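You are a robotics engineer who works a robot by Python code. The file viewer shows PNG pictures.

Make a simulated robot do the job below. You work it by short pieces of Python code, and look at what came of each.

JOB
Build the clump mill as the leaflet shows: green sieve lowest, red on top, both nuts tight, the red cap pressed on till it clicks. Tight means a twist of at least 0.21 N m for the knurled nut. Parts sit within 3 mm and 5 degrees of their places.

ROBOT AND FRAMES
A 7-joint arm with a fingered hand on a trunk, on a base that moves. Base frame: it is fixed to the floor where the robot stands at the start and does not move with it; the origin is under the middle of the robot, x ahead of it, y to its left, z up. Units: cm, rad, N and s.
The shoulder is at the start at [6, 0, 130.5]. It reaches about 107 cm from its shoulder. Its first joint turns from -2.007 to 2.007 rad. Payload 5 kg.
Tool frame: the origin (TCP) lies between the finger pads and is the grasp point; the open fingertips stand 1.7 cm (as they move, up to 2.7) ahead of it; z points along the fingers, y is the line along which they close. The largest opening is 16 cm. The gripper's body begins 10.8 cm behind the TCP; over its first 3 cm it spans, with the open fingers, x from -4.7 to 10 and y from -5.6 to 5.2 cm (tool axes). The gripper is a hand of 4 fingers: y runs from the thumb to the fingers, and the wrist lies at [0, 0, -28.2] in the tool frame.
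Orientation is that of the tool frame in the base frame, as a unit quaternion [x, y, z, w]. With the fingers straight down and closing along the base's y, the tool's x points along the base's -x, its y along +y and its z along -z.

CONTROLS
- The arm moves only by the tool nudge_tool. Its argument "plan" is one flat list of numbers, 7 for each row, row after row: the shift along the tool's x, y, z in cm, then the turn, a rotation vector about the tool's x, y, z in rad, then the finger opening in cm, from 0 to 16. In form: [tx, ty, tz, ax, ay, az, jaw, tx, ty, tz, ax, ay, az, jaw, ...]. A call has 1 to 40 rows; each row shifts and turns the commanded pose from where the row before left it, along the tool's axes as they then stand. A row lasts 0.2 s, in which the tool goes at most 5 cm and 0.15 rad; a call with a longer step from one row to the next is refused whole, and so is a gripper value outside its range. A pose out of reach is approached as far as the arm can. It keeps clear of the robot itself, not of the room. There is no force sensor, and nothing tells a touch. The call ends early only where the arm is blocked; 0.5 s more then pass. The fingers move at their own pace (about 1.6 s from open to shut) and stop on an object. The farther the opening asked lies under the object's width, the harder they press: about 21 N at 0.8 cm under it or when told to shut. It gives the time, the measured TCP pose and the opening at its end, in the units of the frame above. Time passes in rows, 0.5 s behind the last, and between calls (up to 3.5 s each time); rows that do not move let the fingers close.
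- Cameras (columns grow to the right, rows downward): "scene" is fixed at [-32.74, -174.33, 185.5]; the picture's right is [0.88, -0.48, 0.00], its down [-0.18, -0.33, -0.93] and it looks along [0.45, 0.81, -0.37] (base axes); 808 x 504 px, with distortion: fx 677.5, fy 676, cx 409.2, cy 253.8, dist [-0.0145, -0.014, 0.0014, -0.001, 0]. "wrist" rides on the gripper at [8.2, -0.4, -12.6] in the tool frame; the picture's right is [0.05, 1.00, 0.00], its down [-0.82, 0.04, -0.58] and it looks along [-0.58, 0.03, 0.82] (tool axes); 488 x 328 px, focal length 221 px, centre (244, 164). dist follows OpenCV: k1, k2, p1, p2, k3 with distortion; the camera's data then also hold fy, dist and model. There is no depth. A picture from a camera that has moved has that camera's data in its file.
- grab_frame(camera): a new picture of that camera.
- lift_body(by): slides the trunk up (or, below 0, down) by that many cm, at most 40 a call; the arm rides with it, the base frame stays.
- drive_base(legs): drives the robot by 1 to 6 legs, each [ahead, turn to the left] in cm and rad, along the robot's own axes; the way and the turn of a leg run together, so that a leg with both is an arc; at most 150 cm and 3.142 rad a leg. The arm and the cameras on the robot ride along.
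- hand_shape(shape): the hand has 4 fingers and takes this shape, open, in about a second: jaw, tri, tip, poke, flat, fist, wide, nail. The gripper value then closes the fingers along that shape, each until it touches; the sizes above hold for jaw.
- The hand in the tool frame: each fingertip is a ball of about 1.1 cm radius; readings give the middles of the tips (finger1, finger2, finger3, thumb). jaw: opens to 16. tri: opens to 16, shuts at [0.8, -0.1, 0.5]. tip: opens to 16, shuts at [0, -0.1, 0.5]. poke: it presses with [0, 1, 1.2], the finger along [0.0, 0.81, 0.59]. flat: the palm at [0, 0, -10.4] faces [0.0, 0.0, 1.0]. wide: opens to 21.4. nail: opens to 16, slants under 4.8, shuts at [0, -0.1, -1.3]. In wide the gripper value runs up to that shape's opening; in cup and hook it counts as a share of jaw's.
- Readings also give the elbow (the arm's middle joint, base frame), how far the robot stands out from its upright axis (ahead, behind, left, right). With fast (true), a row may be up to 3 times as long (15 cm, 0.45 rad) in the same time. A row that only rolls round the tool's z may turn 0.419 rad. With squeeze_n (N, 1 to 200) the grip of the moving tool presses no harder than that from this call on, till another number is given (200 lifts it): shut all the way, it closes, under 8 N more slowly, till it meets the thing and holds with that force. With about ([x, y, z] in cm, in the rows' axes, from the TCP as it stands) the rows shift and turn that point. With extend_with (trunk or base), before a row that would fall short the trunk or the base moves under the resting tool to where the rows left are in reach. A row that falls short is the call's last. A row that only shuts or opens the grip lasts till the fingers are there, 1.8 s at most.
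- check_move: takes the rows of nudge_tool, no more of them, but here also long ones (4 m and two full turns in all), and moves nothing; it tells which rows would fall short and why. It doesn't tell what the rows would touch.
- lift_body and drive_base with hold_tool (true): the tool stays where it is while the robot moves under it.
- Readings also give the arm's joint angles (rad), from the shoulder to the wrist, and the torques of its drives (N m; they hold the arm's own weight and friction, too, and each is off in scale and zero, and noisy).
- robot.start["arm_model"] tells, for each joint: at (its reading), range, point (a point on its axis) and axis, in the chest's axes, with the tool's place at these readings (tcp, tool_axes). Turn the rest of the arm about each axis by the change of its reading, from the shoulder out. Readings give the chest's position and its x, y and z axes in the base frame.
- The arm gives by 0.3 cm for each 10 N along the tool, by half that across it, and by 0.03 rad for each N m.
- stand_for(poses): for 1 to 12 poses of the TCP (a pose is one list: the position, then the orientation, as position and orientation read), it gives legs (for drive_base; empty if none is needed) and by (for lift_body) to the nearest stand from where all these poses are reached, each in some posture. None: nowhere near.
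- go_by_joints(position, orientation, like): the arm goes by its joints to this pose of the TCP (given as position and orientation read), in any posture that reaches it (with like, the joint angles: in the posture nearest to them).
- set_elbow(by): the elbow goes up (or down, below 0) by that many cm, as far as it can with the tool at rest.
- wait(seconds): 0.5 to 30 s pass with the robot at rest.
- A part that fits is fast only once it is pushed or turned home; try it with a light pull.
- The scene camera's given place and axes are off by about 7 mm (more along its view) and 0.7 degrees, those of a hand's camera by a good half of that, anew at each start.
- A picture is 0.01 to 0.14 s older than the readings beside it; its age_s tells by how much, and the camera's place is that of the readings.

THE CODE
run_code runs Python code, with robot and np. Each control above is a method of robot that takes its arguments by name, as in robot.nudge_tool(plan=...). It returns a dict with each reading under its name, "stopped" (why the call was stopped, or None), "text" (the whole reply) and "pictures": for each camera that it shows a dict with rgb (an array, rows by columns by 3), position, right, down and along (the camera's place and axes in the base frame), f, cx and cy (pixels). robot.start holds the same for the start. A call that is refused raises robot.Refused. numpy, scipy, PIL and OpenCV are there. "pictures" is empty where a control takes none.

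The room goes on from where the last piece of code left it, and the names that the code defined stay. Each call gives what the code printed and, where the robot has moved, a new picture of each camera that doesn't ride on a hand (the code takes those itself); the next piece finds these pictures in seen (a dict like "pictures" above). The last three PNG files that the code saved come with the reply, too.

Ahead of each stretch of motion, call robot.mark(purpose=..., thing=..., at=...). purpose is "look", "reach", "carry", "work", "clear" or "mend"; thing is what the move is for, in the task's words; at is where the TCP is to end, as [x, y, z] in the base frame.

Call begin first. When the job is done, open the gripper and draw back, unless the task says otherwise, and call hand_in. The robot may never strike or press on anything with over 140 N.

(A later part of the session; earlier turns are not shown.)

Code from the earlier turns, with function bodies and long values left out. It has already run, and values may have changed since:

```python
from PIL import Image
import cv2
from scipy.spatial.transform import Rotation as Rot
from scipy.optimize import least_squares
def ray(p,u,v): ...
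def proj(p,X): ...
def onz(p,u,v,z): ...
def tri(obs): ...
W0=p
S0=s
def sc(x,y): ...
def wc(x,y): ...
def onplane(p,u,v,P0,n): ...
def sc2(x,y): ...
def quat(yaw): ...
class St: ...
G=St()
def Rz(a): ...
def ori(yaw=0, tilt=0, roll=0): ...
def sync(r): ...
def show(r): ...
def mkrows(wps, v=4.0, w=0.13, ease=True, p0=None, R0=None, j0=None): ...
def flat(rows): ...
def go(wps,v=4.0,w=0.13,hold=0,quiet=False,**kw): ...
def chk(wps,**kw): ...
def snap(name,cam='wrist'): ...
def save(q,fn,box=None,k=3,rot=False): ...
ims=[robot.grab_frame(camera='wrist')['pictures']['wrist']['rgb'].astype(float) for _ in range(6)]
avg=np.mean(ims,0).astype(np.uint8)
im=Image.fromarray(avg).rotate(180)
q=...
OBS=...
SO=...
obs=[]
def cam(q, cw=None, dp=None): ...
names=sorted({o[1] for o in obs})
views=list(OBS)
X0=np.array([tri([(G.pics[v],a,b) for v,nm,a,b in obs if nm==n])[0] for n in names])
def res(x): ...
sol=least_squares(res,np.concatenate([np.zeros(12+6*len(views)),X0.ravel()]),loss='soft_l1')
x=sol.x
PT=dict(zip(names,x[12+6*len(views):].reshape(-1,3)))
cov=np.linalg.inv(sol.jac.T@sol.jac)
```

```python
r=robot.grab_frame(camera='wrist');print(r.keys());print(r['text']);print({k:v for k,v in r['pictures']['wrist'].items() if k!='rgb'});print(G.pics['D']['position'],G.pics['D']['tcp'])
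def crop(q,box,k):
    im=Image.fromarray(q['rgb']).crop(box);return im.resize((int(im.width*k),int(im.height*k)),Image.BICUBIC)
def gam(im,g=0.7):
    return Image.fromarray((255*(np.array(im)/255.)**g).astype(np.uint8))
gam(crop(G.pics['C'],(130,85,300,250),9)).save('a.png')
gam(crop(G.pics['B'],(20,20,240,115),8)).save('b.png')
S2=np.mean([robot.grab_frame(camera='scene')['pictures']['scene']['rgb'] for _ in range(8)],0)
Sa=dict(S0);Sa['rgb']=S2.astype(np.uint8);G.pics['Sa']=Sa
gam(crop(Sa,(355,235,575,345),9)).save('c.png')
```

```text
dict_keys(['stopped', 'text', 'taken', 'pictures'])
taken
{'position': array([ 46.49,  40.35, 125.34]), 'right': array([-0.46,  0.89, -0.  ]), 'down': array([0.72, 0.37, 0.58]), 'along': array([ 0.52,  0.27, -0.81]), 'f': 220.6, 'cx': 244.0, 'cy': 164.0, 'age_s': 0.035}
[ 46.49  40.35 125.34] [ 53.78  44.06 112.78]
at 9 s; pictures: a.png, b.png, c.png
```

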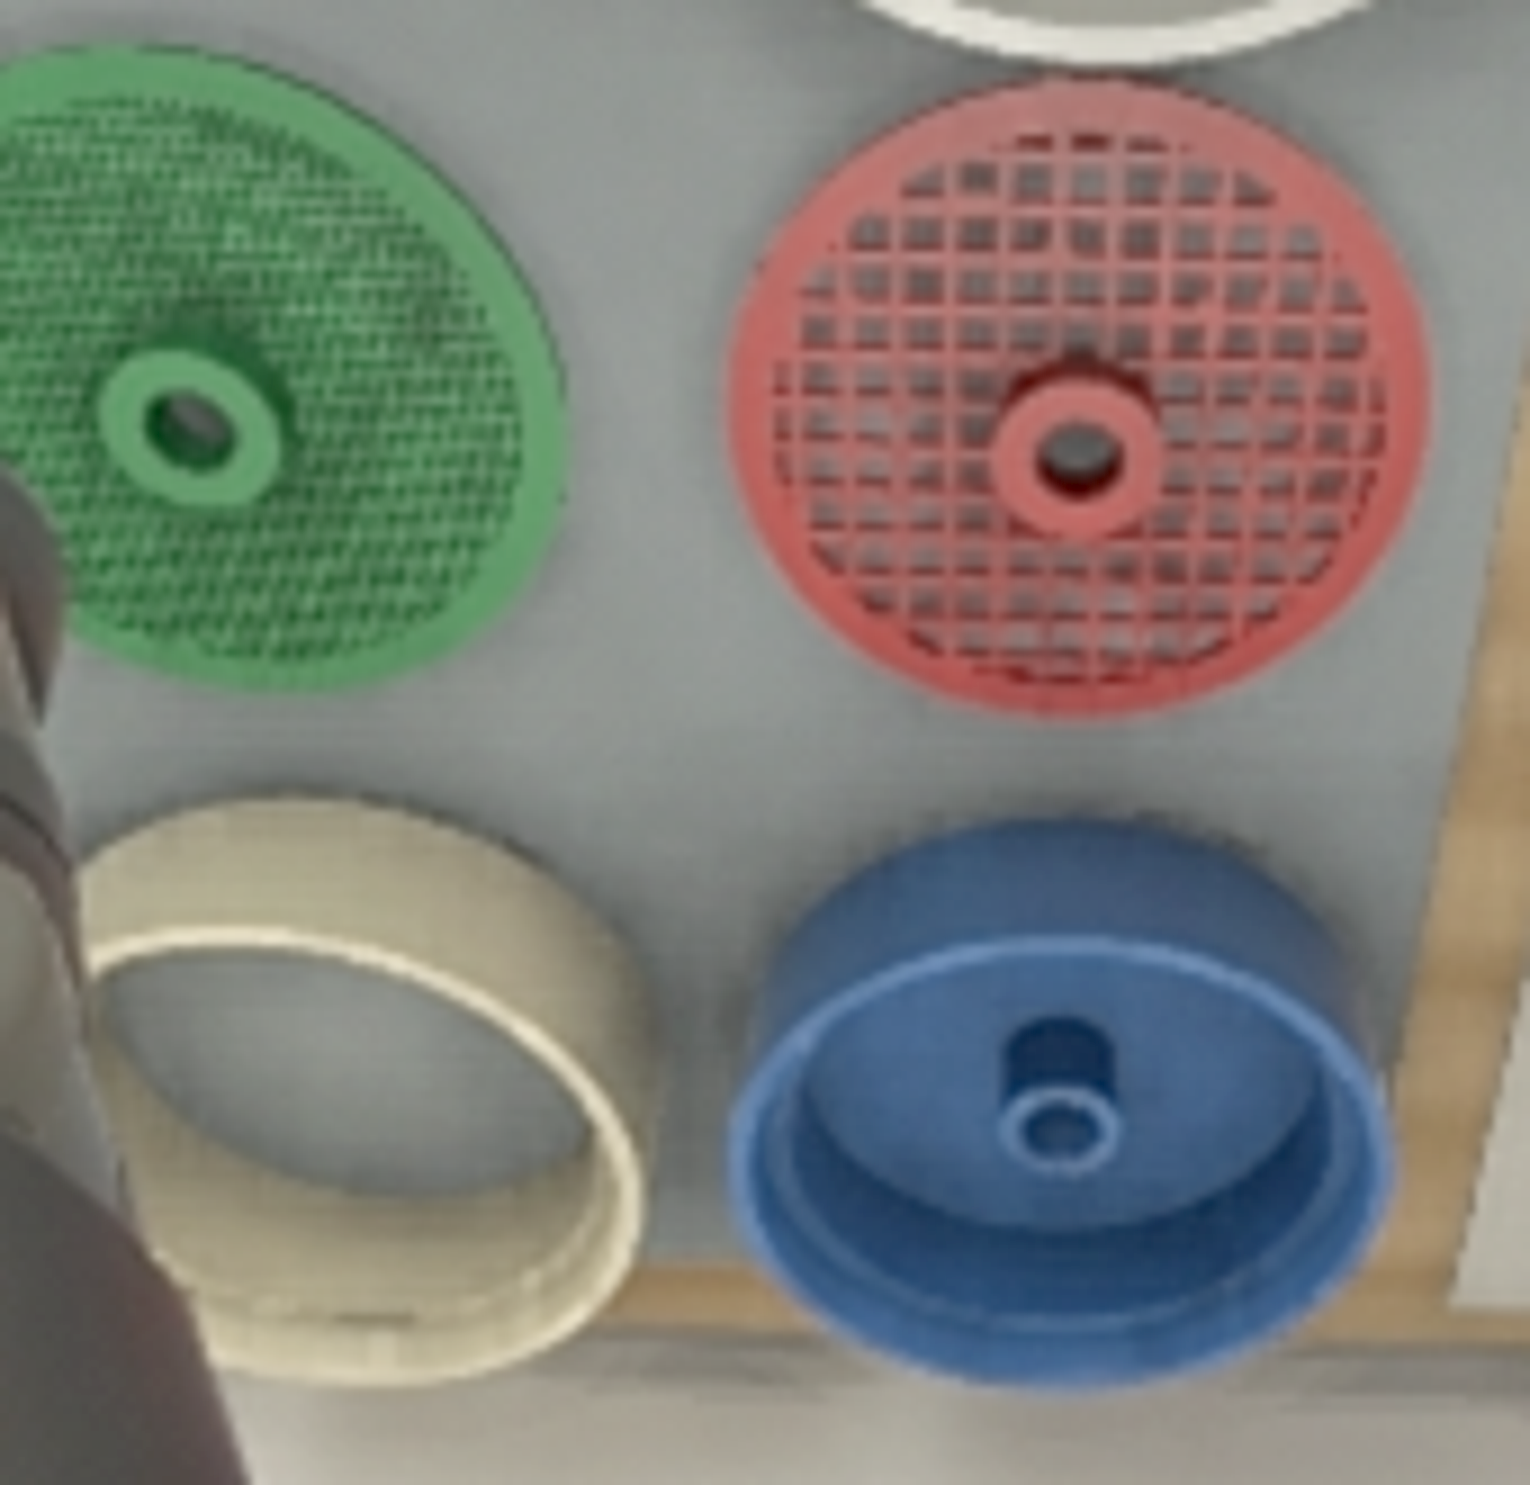

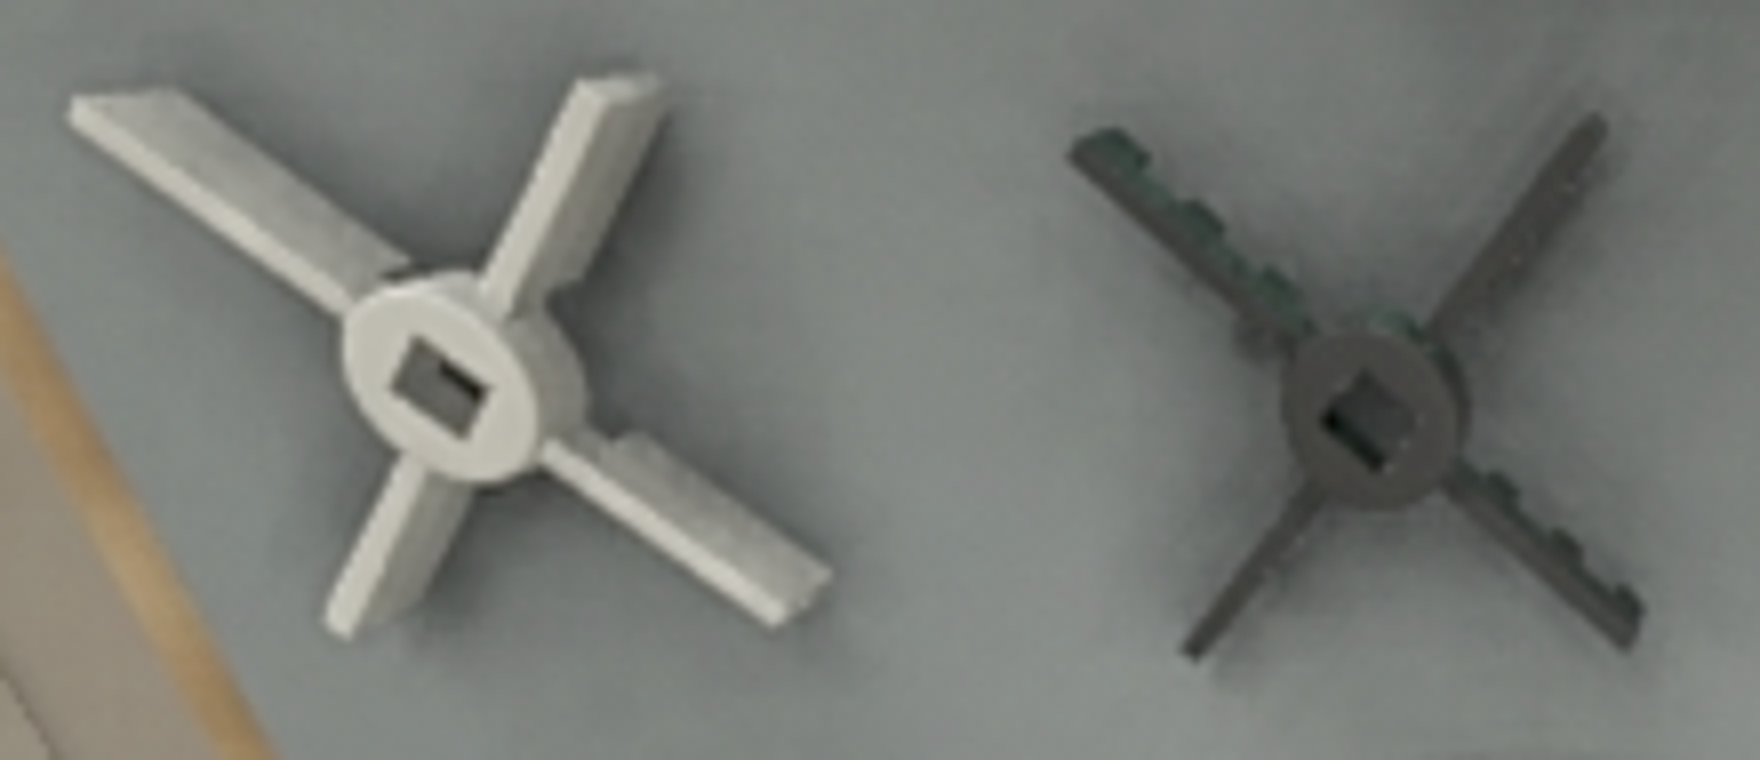

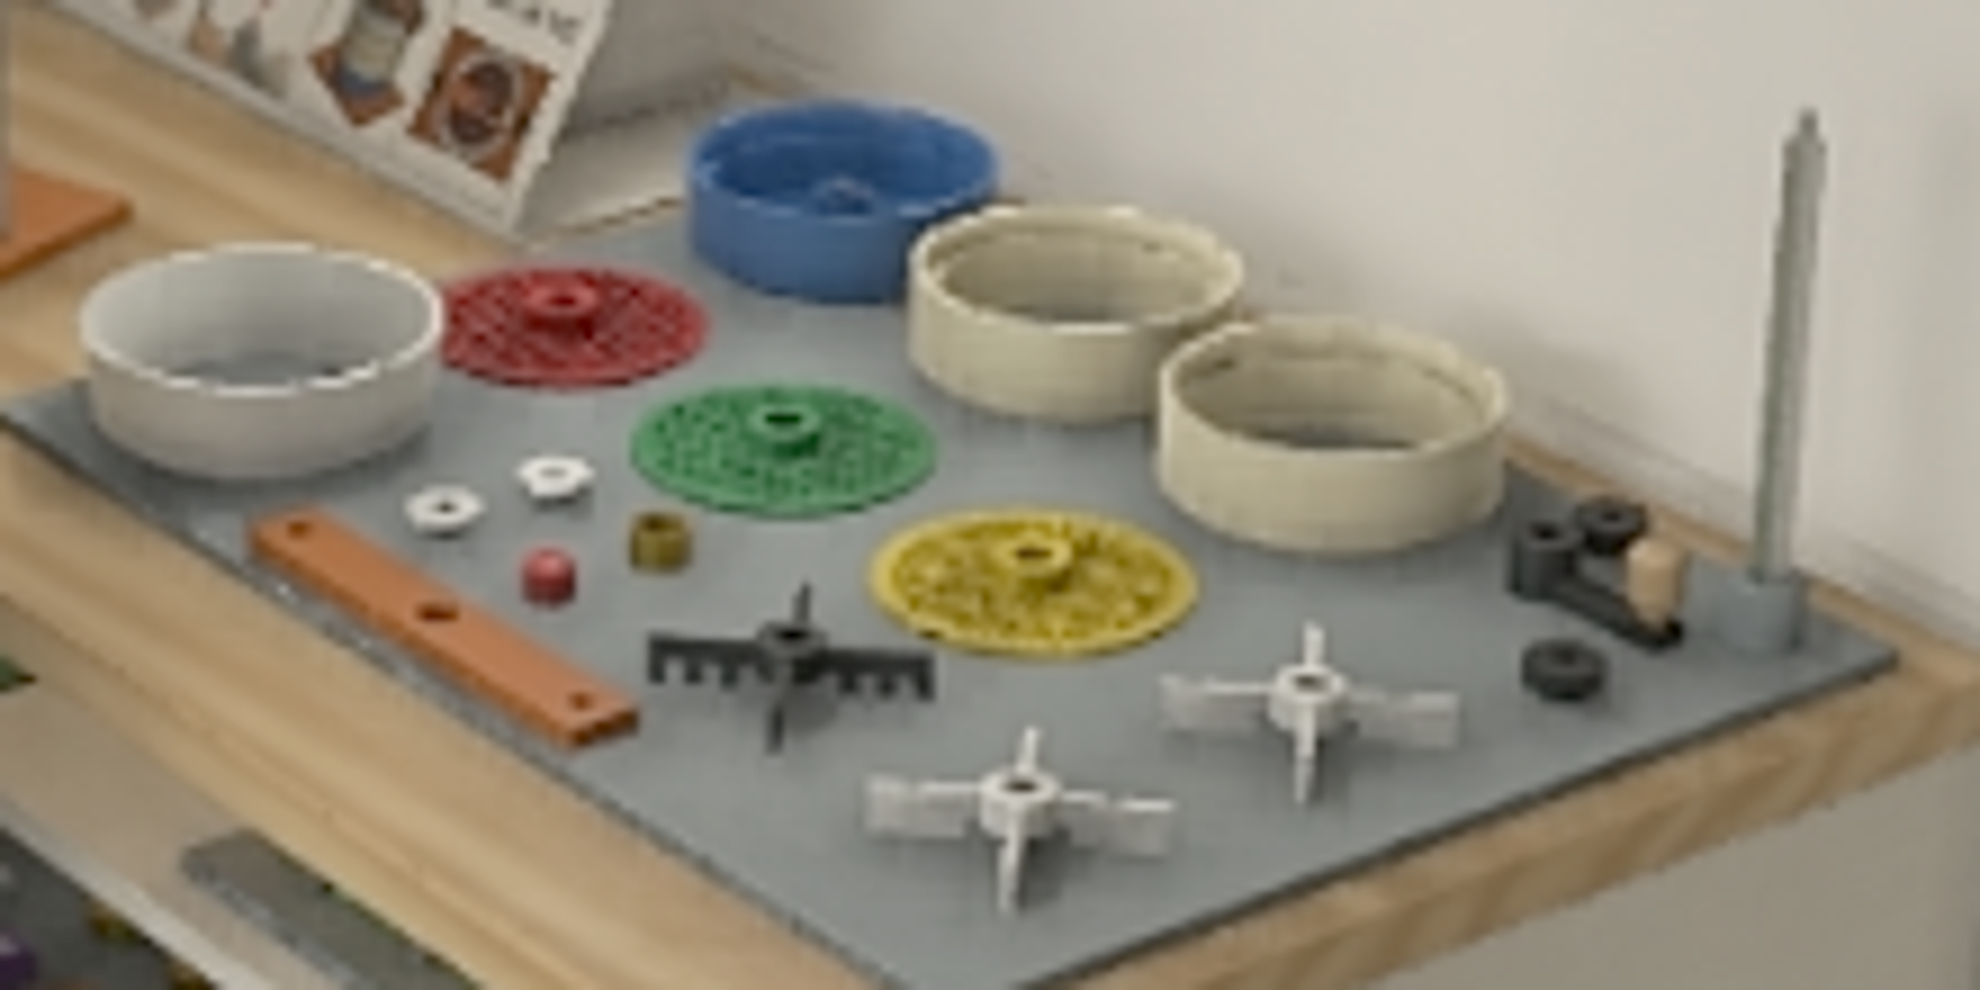

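```python
from scipy.ndimage import map_coordinates, gaussian_filter
from PIL import ImageDraw
# nominal mount in tool frame (mean of readings)
Ps=[];Ms=[]
for n in ['W0','A','B','C','L1','D']:
    q=G.pics[n];Rm=Rot.from_quat(q['quat'])
    Ps.append(Rm.inv().apply(q['position']-q['tcp']));Ms.append(Rm.inv()*Rot.from_matrix(np.array([q['right'],q['down'],q['along']]).T))
MP=np.array([8.19,-0.43,-12.57]);MR=Rot.concatenate(Ms).mean();print(np.mean(Ps,0),MR.as_matrix().T.round(4).tolist())
def toolcam(cw=None):
    M=MR.as_matrix()
    return cam(dict(position=MP,right=M[:,0],down=M[:,1],along=M[:,2],f=220.6,cx=244.,cy=164.),cw)
def circ(c,r,n=72,R=None,a0=0,a1=2*np.pi):
    a=np.linspace(a0,a1,n,endpoint=False);P=np.stack([r*np.cos(a),r*np.sin(a),0*a],1)
    if R is not None: P=R.apply(P)
    return P+np.array(c,float)
def ball(C,c,r,n=60):
    d=np.array(c,float)-C['position'];L=np.linalg.norm(d);d/=L
    R=Rot.align_vectors([d],[[0,0,1]])[0]
    return circ(C['position']+d*(L-r*r/L),r*np.sqrt(1-r*r/L/L),n,R)
def over(q,C,curves,fn,box=None,k=4,g=0.8,pts=None):
    if box is None: box=(0,0,q['rgb'].shape[1],q['rgb'].shape[0])
    box=tuple(int(b) for b in box)
    im=gam(crop(q,box,k),g);d=ImageDraw.Draw(im);cols=['red','lime','cyan','yellow','magenta','orange','white']
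    for i,P in enumerate(curves):
        uv=(proj(C,P)-box[:2]+0.5)*k
        for u,v in uv: d.ellipse([u-1.2,v-1.2,u+1.2,v+1.2],fill=cols[i%7])
    if pts is not None:
        for u,v in (np.array(pts)-box[:2]+0.5)*k: d.ellipse([u-1.5,v-1.5,u+1.5,v+1.5],fill='blue')
    if fn: im.save(fn)
    return im
tips=np.array(G.last['fingertips']);print(tips)
T0=toolcam(np.zeros(6));T1=toolcam()
a=over(G.pics['A'],T0,[ball(T0,t,1.1) for t in tips],None,(90,120,150,180),12);b=over(G.pics['D'],T0,[ball(T0,t,1.1) for t in tips],None,(330,95,420,210),9)
im=Image.new('RGB',(1540,1040));im.paste(a,(0,0));im.paste(b,(725,0));im.save('a.png')
a=over(G.pics['A'],T1,[ball(T1,t,1.1) for t in tips],None,(90,120,150,180),12);b=over(G.pics['D'],T1,[ball(T1,t,1.1) for t in tips],None,(330,95,420,210),9)
im=Image.new('RGB',(1540,1040));im.paste(a,(0,0));im.paste(b,(725,0));im.save('b.png')
```

```text
[  8.18  -0.44 -12.54] [[0.0515, 0.9987, 0.0013], [-0.8153, 0.0428, -0.5774], [-0.5767, 0.0287, 0.8165]]
[[ 3.02  9.05  0.56]
 [-0.08  9.01  0.67]
 [-2.95  8.96  0.54]
 [-0.02 -9.19  0.45]]
at 9 s; pictures: a.png, b.png
```

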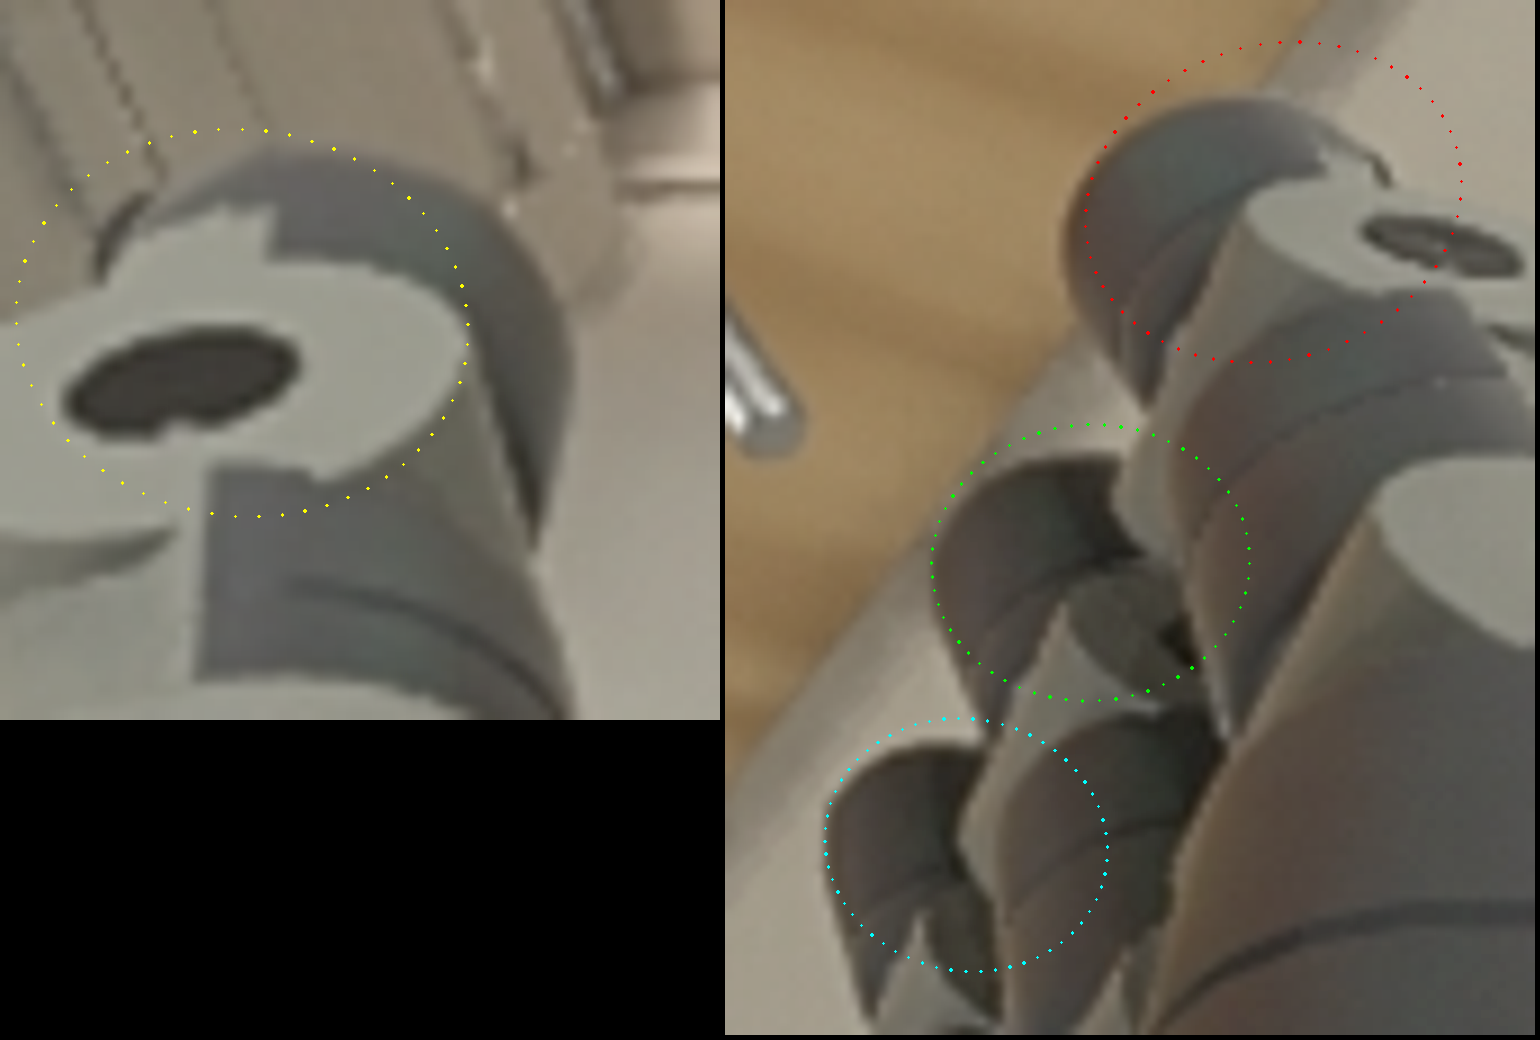

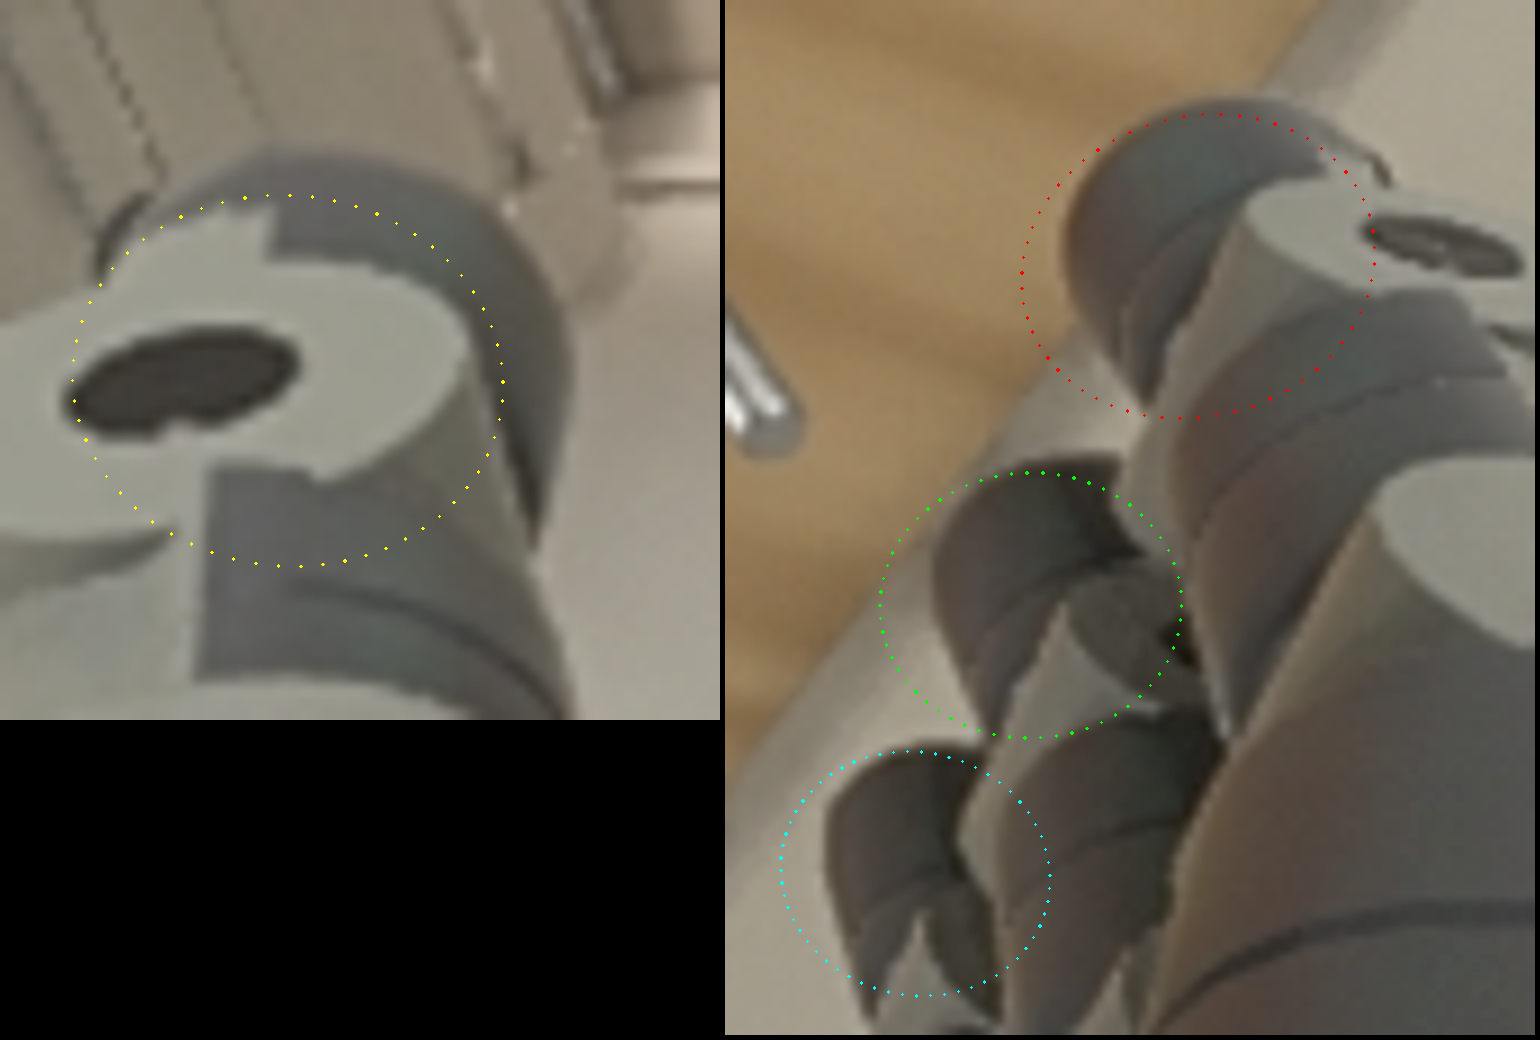

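```python
def lab(q):
    if 'lab' not in q:
        L=cv2.cvtColor(q['rgb'].astype(np.float32)/255,cv2.COLOR_RGB2Lab)
        q['lab']=np.stack([gaussian_filter(L[...,i],0.5) for i in range(3)],-1)
    return q['lab']
def edges(q,C,P,Pn,rng=1.6,thr=2.0,mask=None,wl=(1,1,1),sign=None):
    # P points, Pn next points along the curve -> edge pts, normals
    uv=proj(C,P);t=proj(C,Pn)-uv;t/=np.linalg.norm(t,axis=1)[:,None]+1e-12
    n=np.stack([t[:,1],-t[:,0]],1);s_=np.arange(-rng-0.5,rng+0.51,0.125)
    L=lab(q);H,W=L.shape[:2]
    acc=0
    for dt in(-0.7,0,0.7):
        pts=uv[:,None]+n[:,None]*s_[None,:,None]+t[:,None]*dt
        acc=acc+np.stack([map_coordinates(L[...,i],[pts[...,1],pts[...,0]],order=3 if False else 1,mode='nearest') for i in range(3)],-1)/3
    d=(acc[:,8:]-acc[:,:-8])*np.array(wl);sm=s_[4:-4]
    g=np.linalg.norm(d,axis=2)
    if sign is not None: g=np.maximum(0,d@np.array(sign,float))
    g=gaussian_filter(g,(0,2),mode='nearest')
    i=g.argmax(1);ok=(i>0)&(i<len(sm)-1)&(g.max(1)>thr)&(uv[:,0]>2)&(uv[:,0]<W-3)&(uv[:,1]>2)&(uv[:,1]<H-3)
    if mask is not None:
        ok&=~mask[np.clip(uv[:,1].round().astype(int),0,H-1),np.clip(uv[:,0].round().astype(int),0,W-1)]
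    return uv+n*sm[i][:,None],n,ok
def polymask(polys,k=3):
    m=np.zeros((328,488),np.uint8)
    for P in polys: cv2.fillPoly(m,[np.round(np.array(P)/k).astype(np.int32)],1)
    return cv2.dilate(m,np.ones((5,5)))>0
M16=polymask([[(200,984),(190,610),(255,540),(240,460),(300,410),(350,392),(405,420),(415,560),(445,670),(535,940),(640,915),(800,892),(975,935),(1030,700),(1020,550),(1058,520),(1060,450),(1110,430),(1098,360),(1150,312),(1200,325),(1300,380),(1290,440),(1420,500),(1385,600),(1464,900),(1464,984)]])
V=dict(sv_z=88.6,sv_R=5.9,hub_z=90.1,hub_R=1.4,hub_r=0.72,bowl_z=92.9,R=6.4,Ri=6.0,ring_z=93.2,bh_z=91.2,bh_R=1.15,hop_z=93.2,hop_R=7.0,hop_Ri=6.6,wa_z=89.8,wa_R=1.5,wa_r=0.45,bu_z=90.0,bu_R=1.15,bu_r=0.7,seat_z=89.6,seat_R=6.9,seat_r=6.5,ro_z=90.8,ro_R=1.35)
XY={n:PT[n][:2].copy() for n in ['red','green','yellow','blue','wash1','wash2','bush','rot1','rot2','black']}
CC={v:cam(G.pics[v]) for v in views}
XY['ring1']=onz(CC['B'],908/3,690/3,93.2)[:2];XY['ring2']=onz(CC['B'],661/3,692/3,93.2)[:2];XY['hop']=np.array([60.6,17.6]);XY['seat']=(PT['rodLb']+PT['rodRb'])[:2]/2
CIR=[]
for n in['red','green','yellow']: CIR+=[(n,'sv_z','sv_R'),(n,'hub_z','hub_R'),(n,'hub_z','hub_r')]
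CIR+=[('blue','bowl_z','R'),('ring1','ring_z','R'),('ring2','ring_z','R'),('ring1','ring_z','Ri'),('ring2','ring_z','Ri'),('blue','bh_z','bh_R'),('hop','hop_z','hop_R'),('hop','hop_z','hop_Ri'),('seat','seat_z','seat_R'),('seat','seat_z','seat_r')]
for n in['wash1','wash2']: CIR+=[(n,'wa_z','wa_R'),(n,'wa_z','wa_r')]
CIR+=[('bush','bu_z','bu_R'),('bush','bu_z','bu_r'),('rot1','ro_z','ro_R'),('rot2','ro_z','ro_R')]
def curves(): return [circ([*XY[n],V[z]],V[r_],int(24+12*V[r_])) for n,z,r_ in CIR]
for v,f in zip('BCD',['a.png','b.png','c.png']): over(G.pics[v],CC[v],curves(),f,k=4)
```

```text
at 9 s; pictures: a.png, b.png, c.png
```

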